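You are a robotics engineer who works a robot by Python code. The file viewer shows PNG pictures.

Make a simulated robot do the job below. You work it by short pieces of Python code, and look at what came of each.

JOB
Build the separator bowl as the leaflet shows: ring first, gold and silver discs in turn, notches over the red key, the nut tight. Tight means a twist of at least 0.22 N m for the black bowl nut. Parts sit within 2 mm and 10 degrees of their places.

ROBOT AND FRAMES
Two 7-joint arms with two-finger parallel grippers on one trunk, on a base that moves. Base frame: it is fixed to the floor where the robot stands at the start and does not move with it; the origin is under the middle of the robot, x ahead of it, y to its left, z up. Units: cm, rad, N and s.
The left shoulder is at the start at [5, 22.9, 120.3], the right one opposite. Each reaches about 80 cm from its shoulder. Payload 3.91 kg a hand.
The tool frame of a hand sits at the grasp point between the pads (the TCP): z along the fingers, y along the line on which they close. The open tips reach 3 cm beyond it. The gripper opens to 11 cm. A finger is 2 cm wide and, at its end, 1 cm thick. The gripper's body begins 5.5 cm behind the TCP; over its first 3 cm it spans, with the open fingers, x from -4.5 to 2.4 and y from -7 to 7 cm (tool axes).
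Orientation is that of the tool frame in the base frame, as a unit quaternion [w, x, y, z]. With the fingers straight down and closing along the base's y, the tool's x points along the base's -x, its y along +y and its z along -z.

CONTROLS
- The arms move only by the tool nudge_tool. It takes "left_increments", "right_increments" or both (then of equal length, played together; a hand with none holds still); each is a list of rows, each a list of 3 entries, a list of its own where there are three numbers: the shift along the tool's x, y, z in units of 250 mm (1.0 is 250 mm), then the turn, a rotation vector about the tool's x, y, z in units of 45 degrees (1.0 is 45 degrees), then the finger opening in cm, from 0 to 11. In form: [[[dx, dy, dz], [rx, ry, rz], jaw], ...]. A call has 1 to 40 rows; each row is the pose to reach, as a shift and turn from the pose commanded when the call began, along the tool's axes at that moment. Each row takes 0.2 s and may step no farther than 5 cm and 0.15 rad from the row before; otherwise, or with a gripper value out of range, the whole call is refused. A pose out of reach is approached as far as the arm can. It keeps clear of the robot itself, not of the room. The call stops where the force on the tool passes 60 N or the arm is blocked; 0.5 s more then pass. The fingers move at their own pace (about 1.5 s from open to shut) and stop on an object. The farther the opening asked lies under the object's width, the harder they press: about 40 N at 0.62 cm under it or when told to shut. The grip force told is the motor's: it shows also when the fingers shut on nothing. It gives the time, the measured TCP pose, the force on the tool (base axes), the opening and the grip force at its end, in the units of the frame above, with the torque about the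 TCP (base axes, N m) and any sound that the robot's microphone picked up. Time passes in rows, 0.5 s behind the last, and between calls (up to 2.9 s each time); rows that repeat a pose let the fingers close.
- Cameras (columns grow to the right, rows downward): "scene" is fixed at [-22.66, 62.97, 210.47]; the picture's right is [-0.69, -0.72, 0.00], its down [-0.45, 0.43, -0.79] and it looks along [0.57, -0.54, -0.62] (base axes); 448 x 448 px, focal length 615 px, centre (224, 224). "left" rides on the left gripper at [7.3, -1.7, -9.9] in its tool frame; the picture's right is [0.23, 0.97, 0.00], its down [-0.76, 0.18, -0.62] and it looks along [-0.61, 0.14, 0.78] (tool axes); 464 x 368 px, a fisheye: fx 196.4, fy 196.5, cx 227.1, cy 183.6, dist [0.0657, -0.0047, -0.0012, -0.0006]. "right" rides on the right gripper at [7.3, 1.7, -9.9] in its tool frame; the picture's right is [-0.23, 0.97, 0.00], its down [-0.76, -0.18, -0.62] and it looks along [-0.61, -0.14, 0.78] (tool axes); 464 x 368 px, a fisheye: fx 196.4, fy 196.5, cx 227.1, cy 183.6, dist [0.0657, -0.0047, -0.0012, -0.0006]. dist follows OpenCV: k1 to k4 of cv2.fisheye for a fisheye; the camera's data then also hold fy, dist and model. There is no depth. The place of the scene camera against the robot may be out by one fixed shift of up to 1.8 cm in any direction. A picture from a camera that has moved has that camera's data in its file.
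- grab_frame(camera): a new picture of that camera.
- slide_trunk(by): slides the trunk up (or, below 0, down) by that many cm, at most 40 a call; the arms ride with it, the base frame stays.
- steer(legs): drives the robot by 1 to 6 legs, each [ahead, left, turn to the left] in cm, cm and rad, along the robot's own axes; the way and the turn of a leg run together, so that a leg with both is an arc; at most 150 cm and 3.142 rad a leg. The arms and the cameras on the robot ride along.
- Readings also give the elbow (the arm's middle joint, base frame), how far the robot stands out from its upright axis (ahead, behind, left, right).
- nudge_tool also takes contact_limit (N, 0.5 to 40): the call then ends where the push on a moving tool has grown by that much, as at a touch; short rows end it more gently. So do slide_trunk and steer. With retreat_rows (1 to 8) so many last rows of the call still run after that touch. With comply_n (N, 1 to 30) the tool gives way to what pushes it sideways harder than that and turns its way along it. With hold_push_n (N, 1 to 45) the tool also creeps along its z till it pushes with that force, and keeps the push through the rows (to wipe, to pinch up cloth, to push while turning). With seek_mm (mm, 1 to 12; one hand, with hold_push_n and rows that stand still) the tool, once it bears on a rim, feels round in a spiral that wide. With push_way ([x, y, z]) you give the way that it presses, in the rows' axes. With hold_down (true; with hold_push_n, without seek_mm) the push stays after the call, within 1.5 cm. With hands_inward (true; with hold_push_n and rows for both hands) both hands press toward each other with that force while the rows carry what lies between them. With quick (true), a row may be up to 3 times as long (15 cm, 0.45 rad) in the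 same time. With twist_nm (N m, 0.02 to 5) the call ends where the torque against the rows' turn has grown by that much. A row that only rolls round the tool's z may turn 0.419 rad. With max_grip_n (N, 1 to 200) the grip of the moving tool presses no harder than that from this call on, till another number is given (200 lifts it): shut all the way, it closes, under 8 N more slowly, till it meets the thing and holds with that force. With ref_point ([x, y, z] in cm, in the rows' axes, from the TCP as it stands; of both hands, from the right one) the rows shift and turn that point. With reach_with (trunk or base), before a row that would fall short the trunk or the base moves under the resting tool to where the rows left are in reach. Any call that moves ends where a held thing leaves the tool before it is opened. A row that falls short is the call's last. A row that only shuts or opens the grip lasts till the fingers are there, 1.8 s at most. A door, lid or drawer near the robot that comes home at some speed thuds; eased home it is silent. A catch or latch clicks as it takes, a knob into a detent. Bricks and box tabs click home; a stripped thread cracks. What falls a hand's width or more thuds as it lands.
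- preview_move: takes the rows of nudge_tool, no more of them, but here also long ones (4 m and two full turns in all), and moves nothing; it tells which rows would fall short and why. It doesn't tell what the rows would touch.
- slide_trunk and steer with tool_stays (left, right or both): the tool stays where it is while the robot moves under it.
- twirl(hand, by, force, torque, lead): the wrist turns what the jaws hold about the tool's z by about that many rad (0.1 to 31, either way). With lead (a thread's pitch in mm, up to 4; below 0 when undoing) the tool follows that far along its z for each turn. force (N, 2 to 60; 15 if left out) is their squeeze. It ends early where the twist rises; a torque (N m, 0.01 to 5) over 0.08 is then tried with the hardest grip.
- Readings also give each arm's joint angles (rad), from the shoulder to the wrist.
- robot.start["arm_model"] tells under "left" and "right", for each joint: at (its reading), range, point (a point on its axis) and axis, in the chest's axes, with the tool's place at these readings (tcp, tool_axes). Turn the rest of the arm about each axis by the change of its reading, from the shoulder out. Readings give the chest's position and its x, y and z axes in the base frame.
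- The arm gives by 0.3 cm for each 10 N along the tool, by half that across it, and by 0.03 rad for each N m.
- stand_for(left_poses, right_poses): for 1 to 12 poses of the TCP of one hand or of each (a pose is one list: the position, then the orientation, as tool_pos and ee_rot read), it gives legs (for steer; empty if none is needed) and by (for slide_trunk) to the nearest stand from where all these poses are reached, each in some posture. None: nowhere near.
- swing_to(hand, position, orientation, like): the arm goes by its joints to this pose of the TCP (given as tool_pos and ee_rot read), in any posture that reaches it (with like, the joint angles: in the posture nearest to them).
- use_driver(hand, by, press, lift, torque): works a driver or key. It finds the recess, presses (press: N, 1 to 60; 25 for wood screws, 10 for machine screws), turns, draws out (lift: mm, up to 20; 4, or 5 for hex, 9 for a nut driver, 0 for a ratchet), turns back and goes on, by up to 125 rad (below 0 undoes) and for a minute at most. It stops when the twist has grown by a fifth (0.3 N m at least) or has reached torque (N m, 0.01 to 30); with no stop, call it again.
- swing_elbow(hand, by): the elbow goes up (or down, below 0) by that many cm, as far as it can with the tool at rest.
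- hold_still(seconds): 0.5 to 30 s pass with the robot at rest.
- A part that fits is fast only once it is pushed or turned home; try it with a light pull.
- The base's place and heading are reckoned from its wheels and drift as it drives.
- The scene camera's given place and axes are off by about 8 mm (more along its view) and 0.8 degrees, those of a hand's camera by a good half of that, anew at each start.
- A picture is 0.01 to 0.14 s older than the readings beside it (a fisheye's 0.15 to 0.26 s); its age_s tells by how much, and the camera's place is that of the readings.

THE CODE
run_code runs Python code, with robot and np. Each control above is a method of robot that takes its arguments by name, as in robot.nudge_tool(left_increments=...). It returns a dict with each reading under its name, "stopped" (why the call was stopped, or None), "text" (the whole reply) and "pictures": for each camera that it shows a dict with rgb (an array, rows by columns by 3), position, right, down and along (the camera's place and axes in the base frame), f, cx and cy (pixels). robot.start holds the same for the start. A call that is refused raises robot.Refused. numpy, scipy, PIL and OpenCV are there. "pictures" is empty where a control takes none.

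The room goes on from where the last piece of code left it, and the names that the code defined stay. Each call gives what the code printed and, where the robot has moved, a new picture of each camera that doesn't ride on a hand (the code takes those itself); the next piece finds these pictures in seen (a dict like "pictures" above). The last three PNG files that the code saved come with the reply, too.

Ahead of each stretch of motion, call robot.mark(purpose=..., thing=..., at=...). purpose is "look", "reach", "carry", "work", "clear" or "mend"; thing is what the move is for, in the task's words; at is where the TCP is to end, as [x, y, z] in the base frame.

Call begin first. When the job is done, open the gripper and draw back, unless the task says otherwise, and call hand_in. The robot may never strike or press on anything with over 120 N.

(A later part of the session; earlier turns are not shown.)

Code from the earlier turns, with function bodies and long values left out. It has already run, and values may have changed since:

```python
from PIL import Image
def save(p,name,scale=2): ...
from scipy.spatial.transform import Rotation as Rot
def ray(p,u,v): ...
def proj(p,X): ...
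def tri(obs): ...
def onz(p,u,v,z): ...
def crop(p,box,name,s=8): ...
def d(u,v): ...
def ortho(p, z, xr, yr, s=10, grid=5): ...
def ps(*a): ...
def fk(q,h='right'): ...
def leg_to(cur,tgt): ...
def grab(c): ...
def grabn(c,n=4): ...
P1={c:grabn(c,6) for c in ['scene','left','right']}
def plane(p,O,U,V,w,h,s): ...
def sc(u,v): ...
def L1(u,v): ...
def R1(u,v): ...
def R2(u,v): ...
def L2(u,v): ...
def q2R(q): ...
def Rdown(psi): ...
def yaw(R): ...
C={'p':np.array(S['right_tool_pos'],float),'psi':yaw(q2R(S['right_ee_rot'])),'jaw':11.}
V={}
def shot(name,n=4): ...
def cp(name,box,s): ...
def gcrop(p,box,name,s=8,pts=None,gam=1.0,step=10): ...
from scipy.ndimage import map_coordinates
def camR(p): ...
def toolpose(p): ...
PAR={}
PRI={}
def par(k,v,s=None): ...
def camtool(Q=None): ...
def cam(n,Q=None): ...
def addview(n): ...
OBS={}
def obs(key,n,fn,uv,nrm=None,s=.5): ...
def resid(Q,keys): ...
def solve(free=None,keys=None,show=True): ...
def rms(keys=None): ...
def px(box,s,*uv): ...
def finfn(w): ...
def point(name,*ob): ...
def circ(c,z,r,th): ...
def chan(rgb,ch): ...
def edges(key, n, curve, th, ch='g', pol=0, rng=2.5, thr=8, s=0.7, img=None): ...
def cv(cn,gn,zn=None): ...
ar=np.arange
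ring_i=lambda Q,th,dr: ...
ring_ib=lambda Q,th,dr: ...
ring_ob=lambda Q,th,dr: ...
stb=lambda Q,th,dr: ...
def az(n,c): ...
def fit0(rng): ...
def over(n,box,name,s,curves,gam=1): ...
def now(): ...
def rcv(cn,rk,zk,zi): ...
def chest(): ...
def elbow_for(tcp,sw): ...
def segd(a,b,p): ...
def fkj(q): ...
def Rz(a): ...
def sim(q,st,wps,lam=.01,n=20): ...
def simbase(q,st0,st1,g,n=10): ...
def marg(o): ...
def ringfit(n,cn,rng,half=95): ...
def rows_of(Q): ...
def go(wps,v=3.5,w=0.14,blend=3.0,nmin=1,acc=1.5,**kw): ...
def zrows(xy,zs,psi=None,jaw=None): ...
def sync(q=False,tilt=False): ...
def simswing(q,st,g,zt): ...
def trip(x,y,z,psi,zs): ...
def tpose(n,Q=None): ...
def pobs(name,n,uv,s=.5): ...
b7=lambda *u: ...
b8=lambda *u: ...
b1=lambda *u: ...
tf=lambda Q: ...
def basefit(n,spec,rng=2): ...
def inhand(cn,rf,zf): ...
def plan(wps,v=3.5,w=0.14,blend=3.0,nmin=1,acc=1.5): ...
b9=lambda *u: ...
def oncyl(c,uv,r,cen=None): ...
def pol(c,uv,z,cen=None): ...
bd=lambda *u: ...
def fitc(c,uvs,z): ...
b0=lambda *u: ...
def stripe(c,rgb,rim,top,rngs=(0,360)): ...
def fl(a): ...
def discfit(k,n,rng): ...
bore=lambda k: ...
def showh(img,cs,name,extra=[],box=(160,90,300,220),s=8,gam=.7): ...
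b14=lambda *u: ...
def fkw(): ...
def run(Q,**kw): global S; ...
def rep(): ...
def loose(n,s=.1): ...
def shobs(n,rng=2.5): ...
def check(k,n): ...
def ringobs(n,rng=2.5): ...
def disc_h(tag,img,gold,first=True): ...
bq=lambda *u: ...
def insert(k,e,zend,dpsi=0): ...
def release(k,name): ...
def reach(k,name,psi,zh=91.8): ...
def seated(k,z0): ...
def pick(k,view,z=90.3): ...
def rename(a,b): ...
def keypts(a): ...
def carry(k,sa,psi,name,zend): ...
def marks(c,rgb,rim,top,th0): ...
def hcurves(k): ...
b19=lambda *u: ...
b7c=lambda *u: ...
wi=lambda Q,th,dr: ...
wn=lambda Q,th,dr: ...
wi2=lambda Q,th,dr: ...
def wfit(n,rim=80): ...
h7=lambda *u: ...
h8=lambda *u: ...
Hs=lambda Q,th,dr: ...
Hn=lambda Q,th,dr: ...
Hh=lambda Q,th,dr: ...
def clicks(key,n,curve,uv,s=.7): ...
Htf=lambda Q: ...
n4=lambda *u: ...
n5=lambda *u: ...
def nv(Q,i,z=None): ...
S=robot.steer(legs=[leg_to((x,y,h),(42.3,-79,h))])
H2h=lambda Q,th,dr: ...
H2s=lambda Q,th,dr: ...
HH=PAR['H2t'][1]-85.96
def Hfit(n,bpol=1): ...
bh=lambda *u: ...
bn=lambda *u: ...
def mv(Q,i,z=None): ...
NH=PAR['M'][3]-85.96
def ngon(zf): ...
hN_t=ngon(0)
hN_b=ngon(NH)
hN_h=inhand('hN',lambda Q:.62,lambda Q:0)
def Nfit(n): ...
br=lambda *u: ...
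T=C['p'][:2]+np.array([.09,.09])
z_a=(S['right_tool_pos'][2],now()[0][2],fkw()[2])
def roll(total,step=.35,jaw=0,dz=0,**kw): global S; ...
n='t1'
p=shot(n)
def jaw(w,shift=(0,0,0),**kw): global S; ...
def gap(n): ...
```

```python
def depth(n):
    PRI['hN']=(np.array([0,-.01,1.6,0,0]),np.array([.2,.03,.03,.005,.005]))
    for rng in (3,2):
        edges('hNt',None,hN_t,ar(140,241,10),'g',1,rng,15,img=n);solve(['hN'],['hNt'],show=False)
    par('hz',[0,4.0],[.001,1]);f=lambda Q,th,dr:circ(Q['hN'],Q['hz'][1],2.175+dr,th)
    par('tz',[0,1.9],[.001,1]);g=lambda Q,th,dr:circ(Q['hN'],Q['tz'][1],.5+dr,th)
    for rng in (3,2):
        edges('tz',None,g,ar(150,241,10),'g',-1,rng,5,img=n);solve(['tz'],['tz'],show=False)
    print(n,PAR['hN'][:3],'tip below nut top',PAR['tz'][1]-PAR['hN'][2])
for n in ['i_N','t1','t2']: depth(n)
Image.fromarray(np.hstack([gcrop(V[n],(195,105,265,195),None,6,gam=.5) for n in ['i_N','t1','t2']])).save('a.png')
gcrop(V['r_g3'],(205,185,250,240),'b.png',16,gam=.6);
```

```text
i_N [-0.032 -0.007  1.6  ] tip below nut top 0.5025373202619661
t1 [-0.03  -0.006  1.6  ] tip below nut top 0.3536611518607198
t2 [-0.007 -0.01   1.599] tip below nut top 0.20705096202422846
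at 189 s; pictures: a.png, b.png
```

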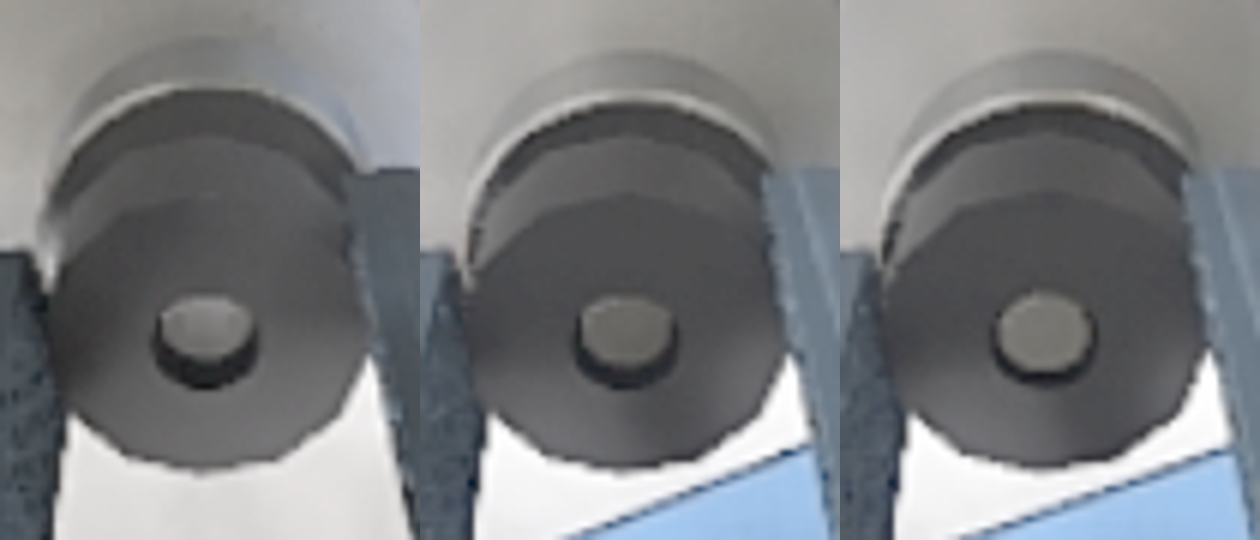

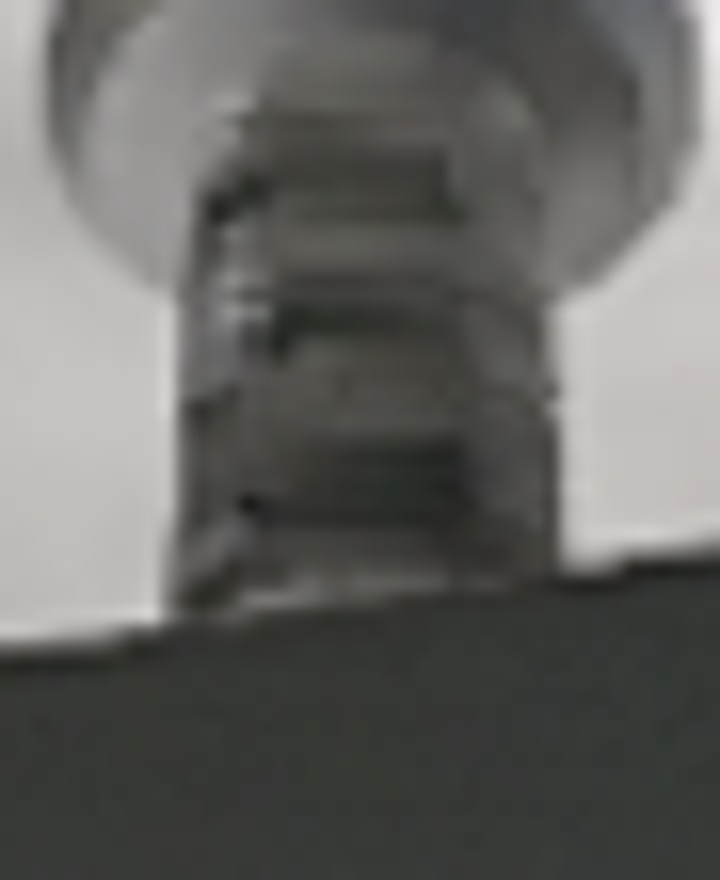

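```python
S=robot.twirl(hand='right',by=28,force=20,torque=0.33,lead=1.75)
print(S['text'][S['text'].find('right_tool_pos'):])
C['psi']=yaw(q2R(S['right_ee_rot']));sync();C['jaw']=S['right_width']
p=shot('t3');addview('t3');gcrop(p,(160,40,300,210),'a.png',7,gam=.6);print(S['t'])
```

```text
right_tool_pos: [74.16, -39.83, 101.04]
right_ee_rot: [-0.001, 1.0, 0.015, -0.003]
right_ft_force: [0.0, -0.8, 0.3]
right_mean force: [-0.72, 0.1, 0.11]
right_torque: [-0.01, -0.01, 0.02]
right_width: 5.53
right_finger_force: 0.1
right_joint angles: [0.36, 2.45, -1.065, 2.314, -1.11, 0.726, 1.972]
right_elbow: [81.41, -59.22, 141.99]
trunk travel left (down, up): [-42.2, 8.1]
robot x, y, heading: [42.13, -79.9, 2.106]
stands out: [46.0, 29.5, 30.0, 55.9]
chest position: [42.24, -79.72, 120.25]
chest axes: [[-0.5061, 0.8625, 0.0], [-0.8625, -0.5061, 0.0], [0.0, 0.0, 1.0]]
stops so far: 1
fingers rolled: 14.94
strokes: 11
stopped: the twist at the wrist rose to the torque asked for
sync [-0.179  0.096 -0.355] -0.12 tilt [-0.296  0.118]
247.9
at 248 s; pictures: scene, a.png
```

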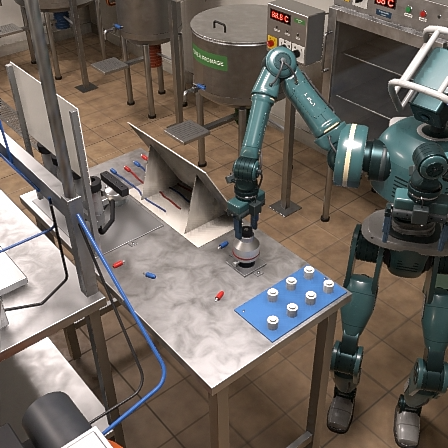

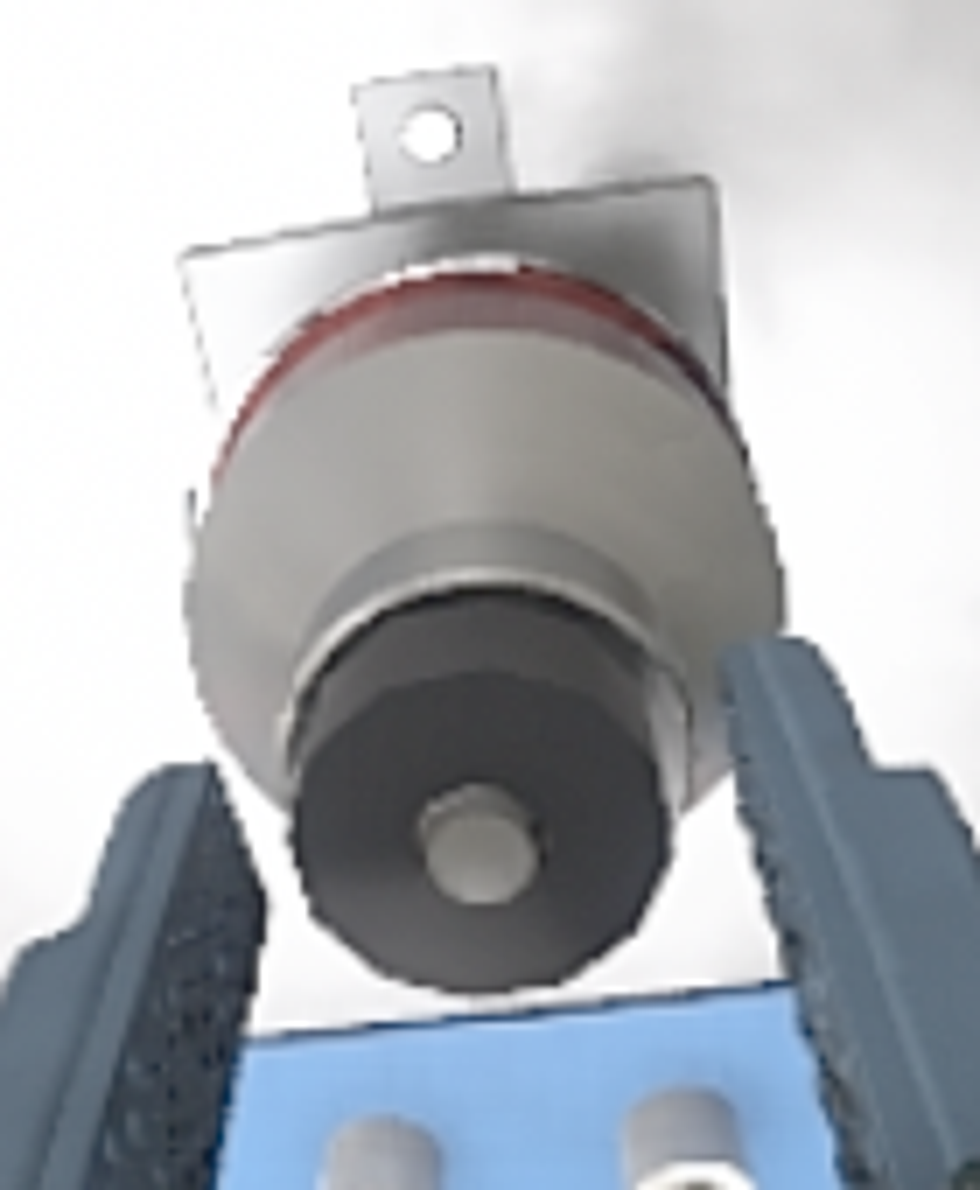

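```python
n='t3';loose(n,.15)
pobs('screw',n,bh((430,134)));pobs('pc2',n,bh((714,176)));pobs('tab',n,bh((352,88)));obs('top'+n,n,tf,bh((481,858)))
ks=[q for q in OBS if OBS[q][0]==n];solve(['d'+n],ks);rms(ks)
c=cam(n)
par('nz',[1.84,99.15],[.02,1]);par('hz2',[2.175,97.55],[.01,1]);par('Hc2',PAR['sp'],.04)
for rng in (3,2):
    a=az(n,PAR['sp']);edges('nz',n,cv('sp','nz'),a+ar(110,251,7),'g',1,rng,25);solve(['nz'],['nz'],show=rng==2)
    edges('hz2',n,cv('Hc2','hz2'),a+ar(-70,71,10),'g',-1,rng,8);solve(['hz2','Hc2'],['hz2'],show=rng==2)
print('nut bottom',PAR['nz'][1]-NH,'hood top',PAR['hz2'][1],'expected',PAR['fl'][1]+PAR['ro'][1]-PAR['rb'][0]+HH)
nb=lambda Q,th,dr:circ(Q['sp'],Q['nz'][1]-NH,1.84+dr,th)
over(n,(190,105,270,195),'a.png',12,[cv('sp','nz'),nb,cv('Hc2','hz2')],gam=.45)
Q=plan([((*C['p'][:2],106),None,None),((72,-38,110),None,None)]);print(robot.preview_move(right_increments=rows_of(Q))['text'])
```

```text
dt3 [-0.05  -0.331 -0.04  -0.     0.    -0.002] +- [0.038 0.029 0.061 0.001 0.001 0.003]
{'screwt3': 0.49, 'pc2t3': 0.84, 'tabt3': 0.06, 'topt3': 0.22}
nz [ 1.843 99.316] +- [0.019 0.036]
hz2 [ 2.177 97.487] +- [0.01 0.12]
Hc2 [ 74.094 -40.027] +- [0.037 0.024]
nut bottom 97.75369627431367 hood top 97.4874930942812 expected 97.52396863250183
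every row is in reach
at 248 s; pictures: scene, a.png
```

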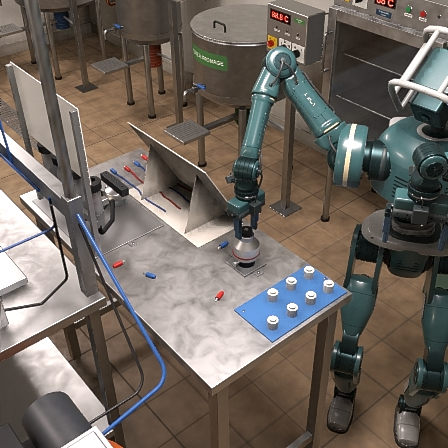

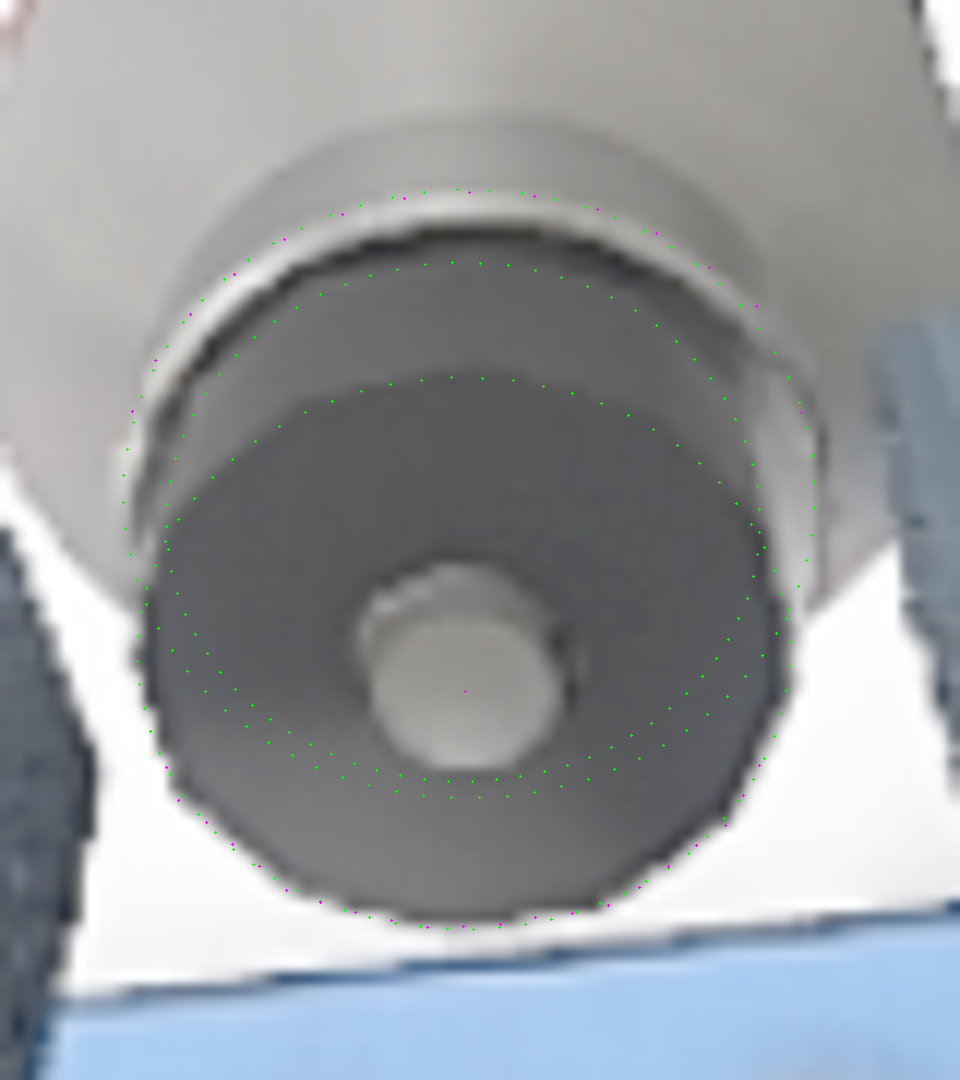

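```python
def depth2(n,z0):
    par('hN',[0,-.01,z0,0,0],[.3,.2,.05,.003,.003]);circN=inhand('hN',lambda Q:1.832,lambda Q:0)
    for rng in (4,2):
        edges('hNt',None,circN,ar(125,261,5),'g',1,rng,15,img=n);edges('hNt2',None,circN,ar(-40,66,5),'g',1,rng,1.5,img=n);solve(['hN'],[k for k in['hNt','hNt2'] if k in OBS],show=False)
    par('tz',[.5,z0],[.001,1]);g=lambda Q,th,dr:circ(Q['hN'],Q['tz'][1],Q['tz'][0]+dr,th)
    for rng in (5,2):
        edges('tz',None,g,ar(150,241,10),'g',-1,rng,5,img=n);solve(['tz'],['tz'],show=False)
    # brightness profile down the near side of the nut, and outward
    zs=ar(-.3,3.6,.1);X=np.vstack([circ(PAR['hN'],PAR['hN'][2]+z,1.832,ar(-10,36,5)) for z in zs])
    v=map_coordinates(chan(V[n]['rgb'],'g'),proj(cam(None),X).T[::-1],order=1).reshape(len(zs),-1).mean(1)
    print(n,PAR['hN'][:3],'tip below nut top %.3f'%(PAR['tz'][1]-PAR['hN'][2]));print('   ',' '.join('%.1f:%d'%(z,x) for z,x in zip(zs,v)))
V['t3']['rgb']=grabn('right',12)['rgb']
for n,z in [('i_N',1.65),('t1',1.65),('t2',1.65),('t3',1.72)]: depth2(n,z)
print([ (k,V[k]['tp'][2],round(toolpose(V[k])[0][2],2)) for k in ['v5','g_H','i_H','g_N','i_N','t1','t2','t3']])
ps_=grabn('scene',8);gcrop(ps_,(225,205,270,275),'a.png',14,gam=.7);
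```

```text
i_N [-0.047  0.     1.624] tip below nut top 0.498
    -0.3:25 -0.2:25 -0.1:26 0.0:28 0.1:29 0.2:29 0.3:29 0.4:29 0.5:29 0.6:29 0.7:29 0.8:29 0.9:30 1.0:30 1.1:30 1.2:30 1.3:30 1.4:30 1.5:29 1.6:26 1.7:23 1.8:22 1.9:21 2.0:22 2.1:22 2.2:22 2.3:22 2.4:22 2.5:22 2.6:22 2.7:22 2.8:21 2.9:21 3.0:22 3.1:26 3.2:38 3.3:55 3.4:67 3.5:74
t1 [-0.029  0.011  1.611] tip below nut top 0.336
    -0.3:24 -0.2:24 -0.1:25 0.0:29 0.1:32 0.2:34 0.3:34 0.4:34 0.5:34 0.6:34 0.7:34 0.8:34 0.9:34 1.0:34 1.1:34 1.2:34 1.3:35 1.4:34 1.5:31 1.6:25 1.7:22 1.8:21 1.9:20 2.0:20 2.1:20 2.2:20 2.3:18 2.4:17 2.5:23 2.6:32 2.7:53 2.8:78 2.9:98 3.0:109 3.1:107 3.2:97 3.3:87 3.4:81 3.5:79
t2 [0.025 0.011 1.577] tip below nut top 0.176
    -0.3:23 -0.2:24 -0.1:25 0.0:29 0.1:32 0.2:33 0.3:33 0.4:33 0.5:33 0.6:32 0.7:32 0.8:32 0.9:33 1.0:32 1.1:32 1.2:33 1.3:33 1.4:33 1.5:29 1.6:24 1.7:20 1.8:19 1.9:18 2.0:18 2.1:17 2.2:15 2.3:15 2.4:22 2.5:35 2.6:60 2.7:89 2.8:106 2.9:111 3.0:104 3.1:92 3.2:83 3.3:79 3.4:78 3.5:78
t3 [ 0.075 -0.019  1.65 ] tip below nut top -0.239
    -0.3:23 -0.2:23 -0.1:25 0.0:29 0.1:33 0.2:34 0.3:34 0.4:34 0.5:33 0.6:33 0.7:33 0.8:33 0.9:33 1.0:32 1.1:32 1.2:32 1.3:32 1.4:32 1.5:30 1.6:25 1.7:19 1.8:14 1.9:12 2.0:23 2.1:45 2.2:76 2.3:108 2.4:124 2.5:124 2.6:114 2.7:102 2.8:94 2.9:92 3.0:92 3.1:92 3.2:92 3.3:92 3.4:91 3.5:91
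[('v5', np.float64(89.07), np.float64(88.96)), ('g_H', np.float64(93.92), np.float64(93.81)), ('i_H', np.float64(99.4), np.float64(99.24)), ('g_N', np.float64(89.34), np.float64(89.19)), ('i_N', np.float64(101.86), np.float64(101.73)), ('t1', np.float64(101.51), np.float64(101.62)), ('t2', np.float64(101.42), np.float64(101.51)), ('t3', np.float64(101.04), np.float64(101.11))]
at 248 s; pictures: a.png
```

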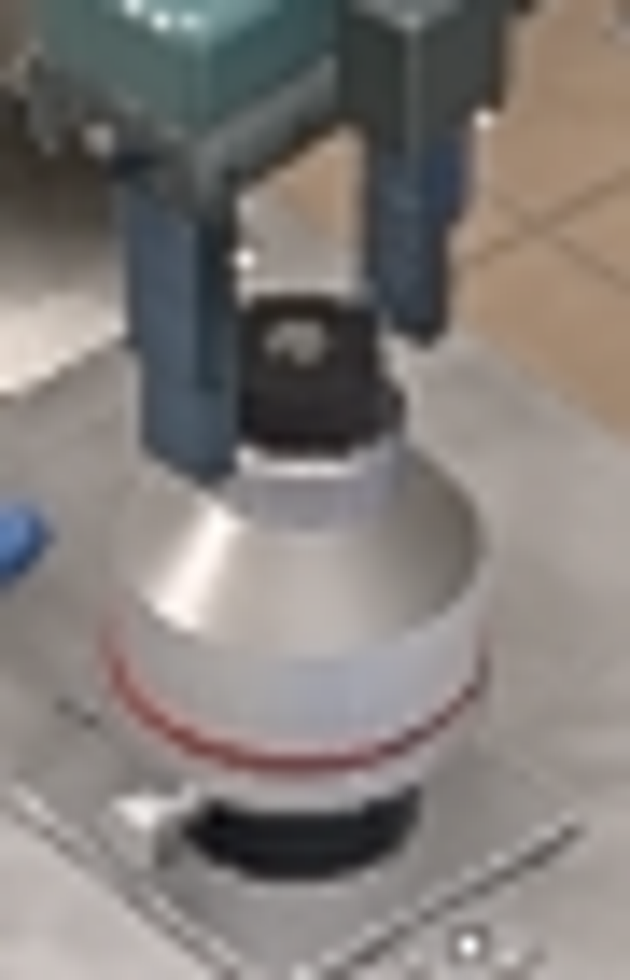

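```python
robot.mark(purpose='clear',thing='bowl nut',at=[71,-37,111])
go([((*C['p'][:2],106.5),None,None),((71,-37,111),None,None)])
p=shot('end');save(p,'a.png',2.4)
pe=grabn('scene',6)
Image.fromarray(np.vstack([gcrop(P1['scene'],(90,140,360,350),None,3),gcrop(pe,(90,140,360,350),None,3)])).save('b.png')
gcrop(pe,(220,210,275,280),'c.png',12,gam=.8);
```

```text
t 249.4 stopped  pos [71.04, -37.05, 110.9] meas-cmd [ 0.04 -0.05 -0.1 ] yaw 1.72 cmd 1.72 tilt [-0.345  0.109]
  F [-1.0, -0.3, 0.2]  T [0.0, -0.01, -0.02] w 5.53 gf 0.1 q [0.681, 2.347, -0.771, 2.217, -1.051, 1.29, 2.112] elbow [85.33, -62.47, 136.8] chest z 120.23
   {'stops so far': 1}
at 249 s; pictures: scene, a.png, b.png, c.png
```

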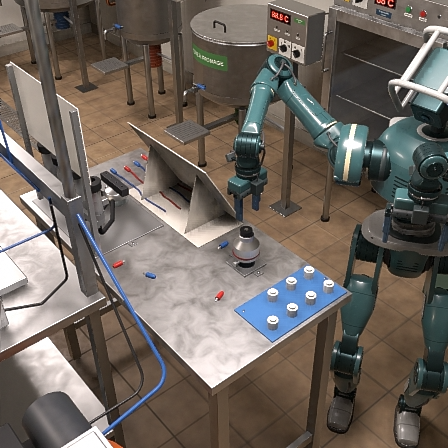

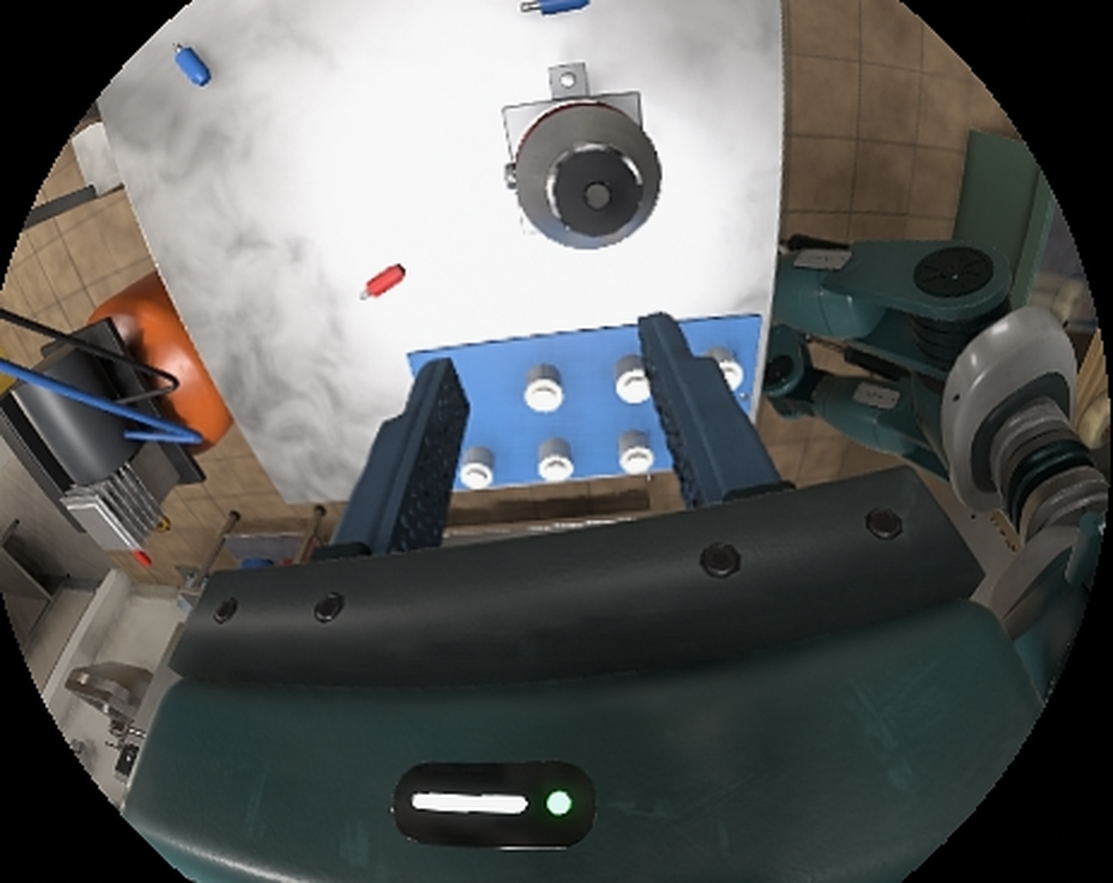

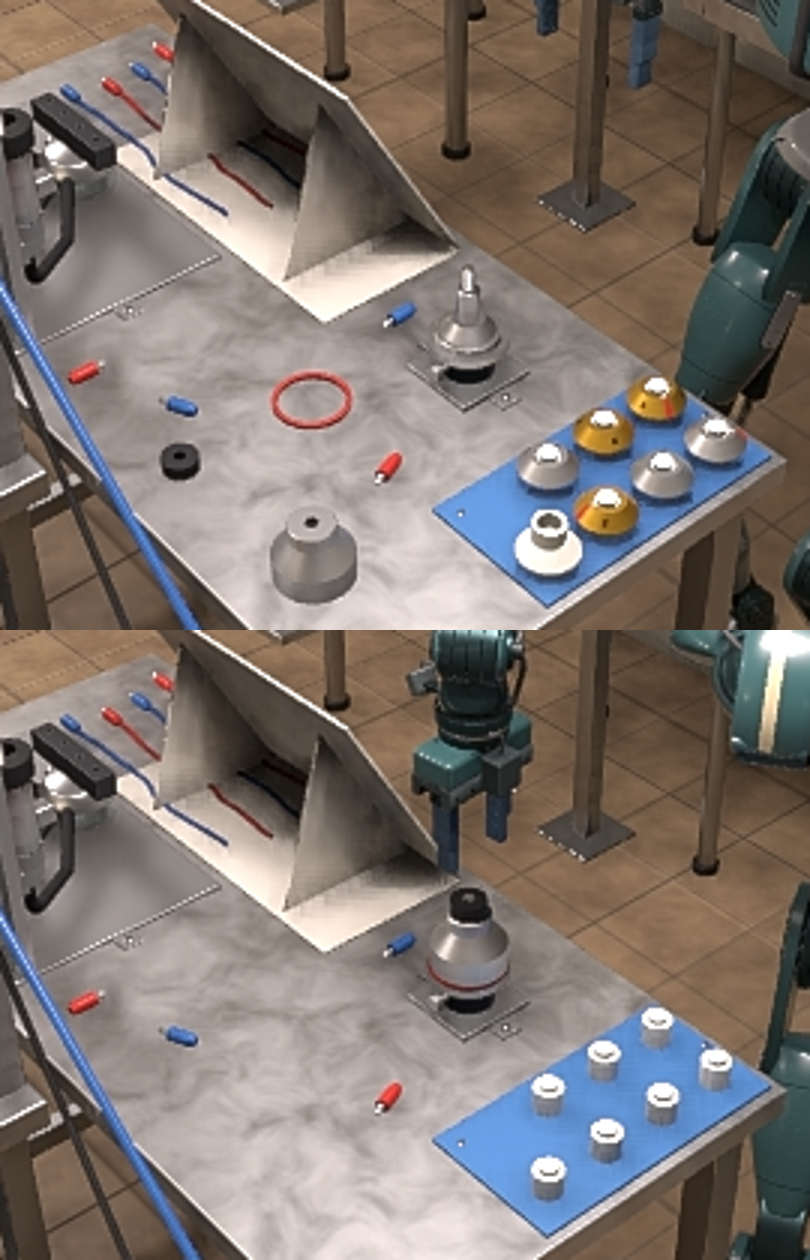

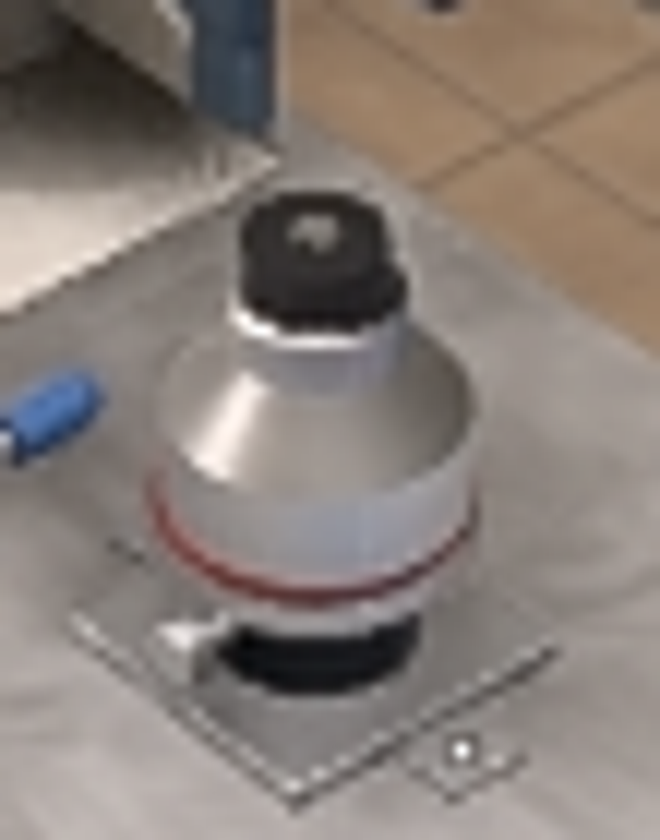

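Request:
hand_in()

```text
Handed in.
```

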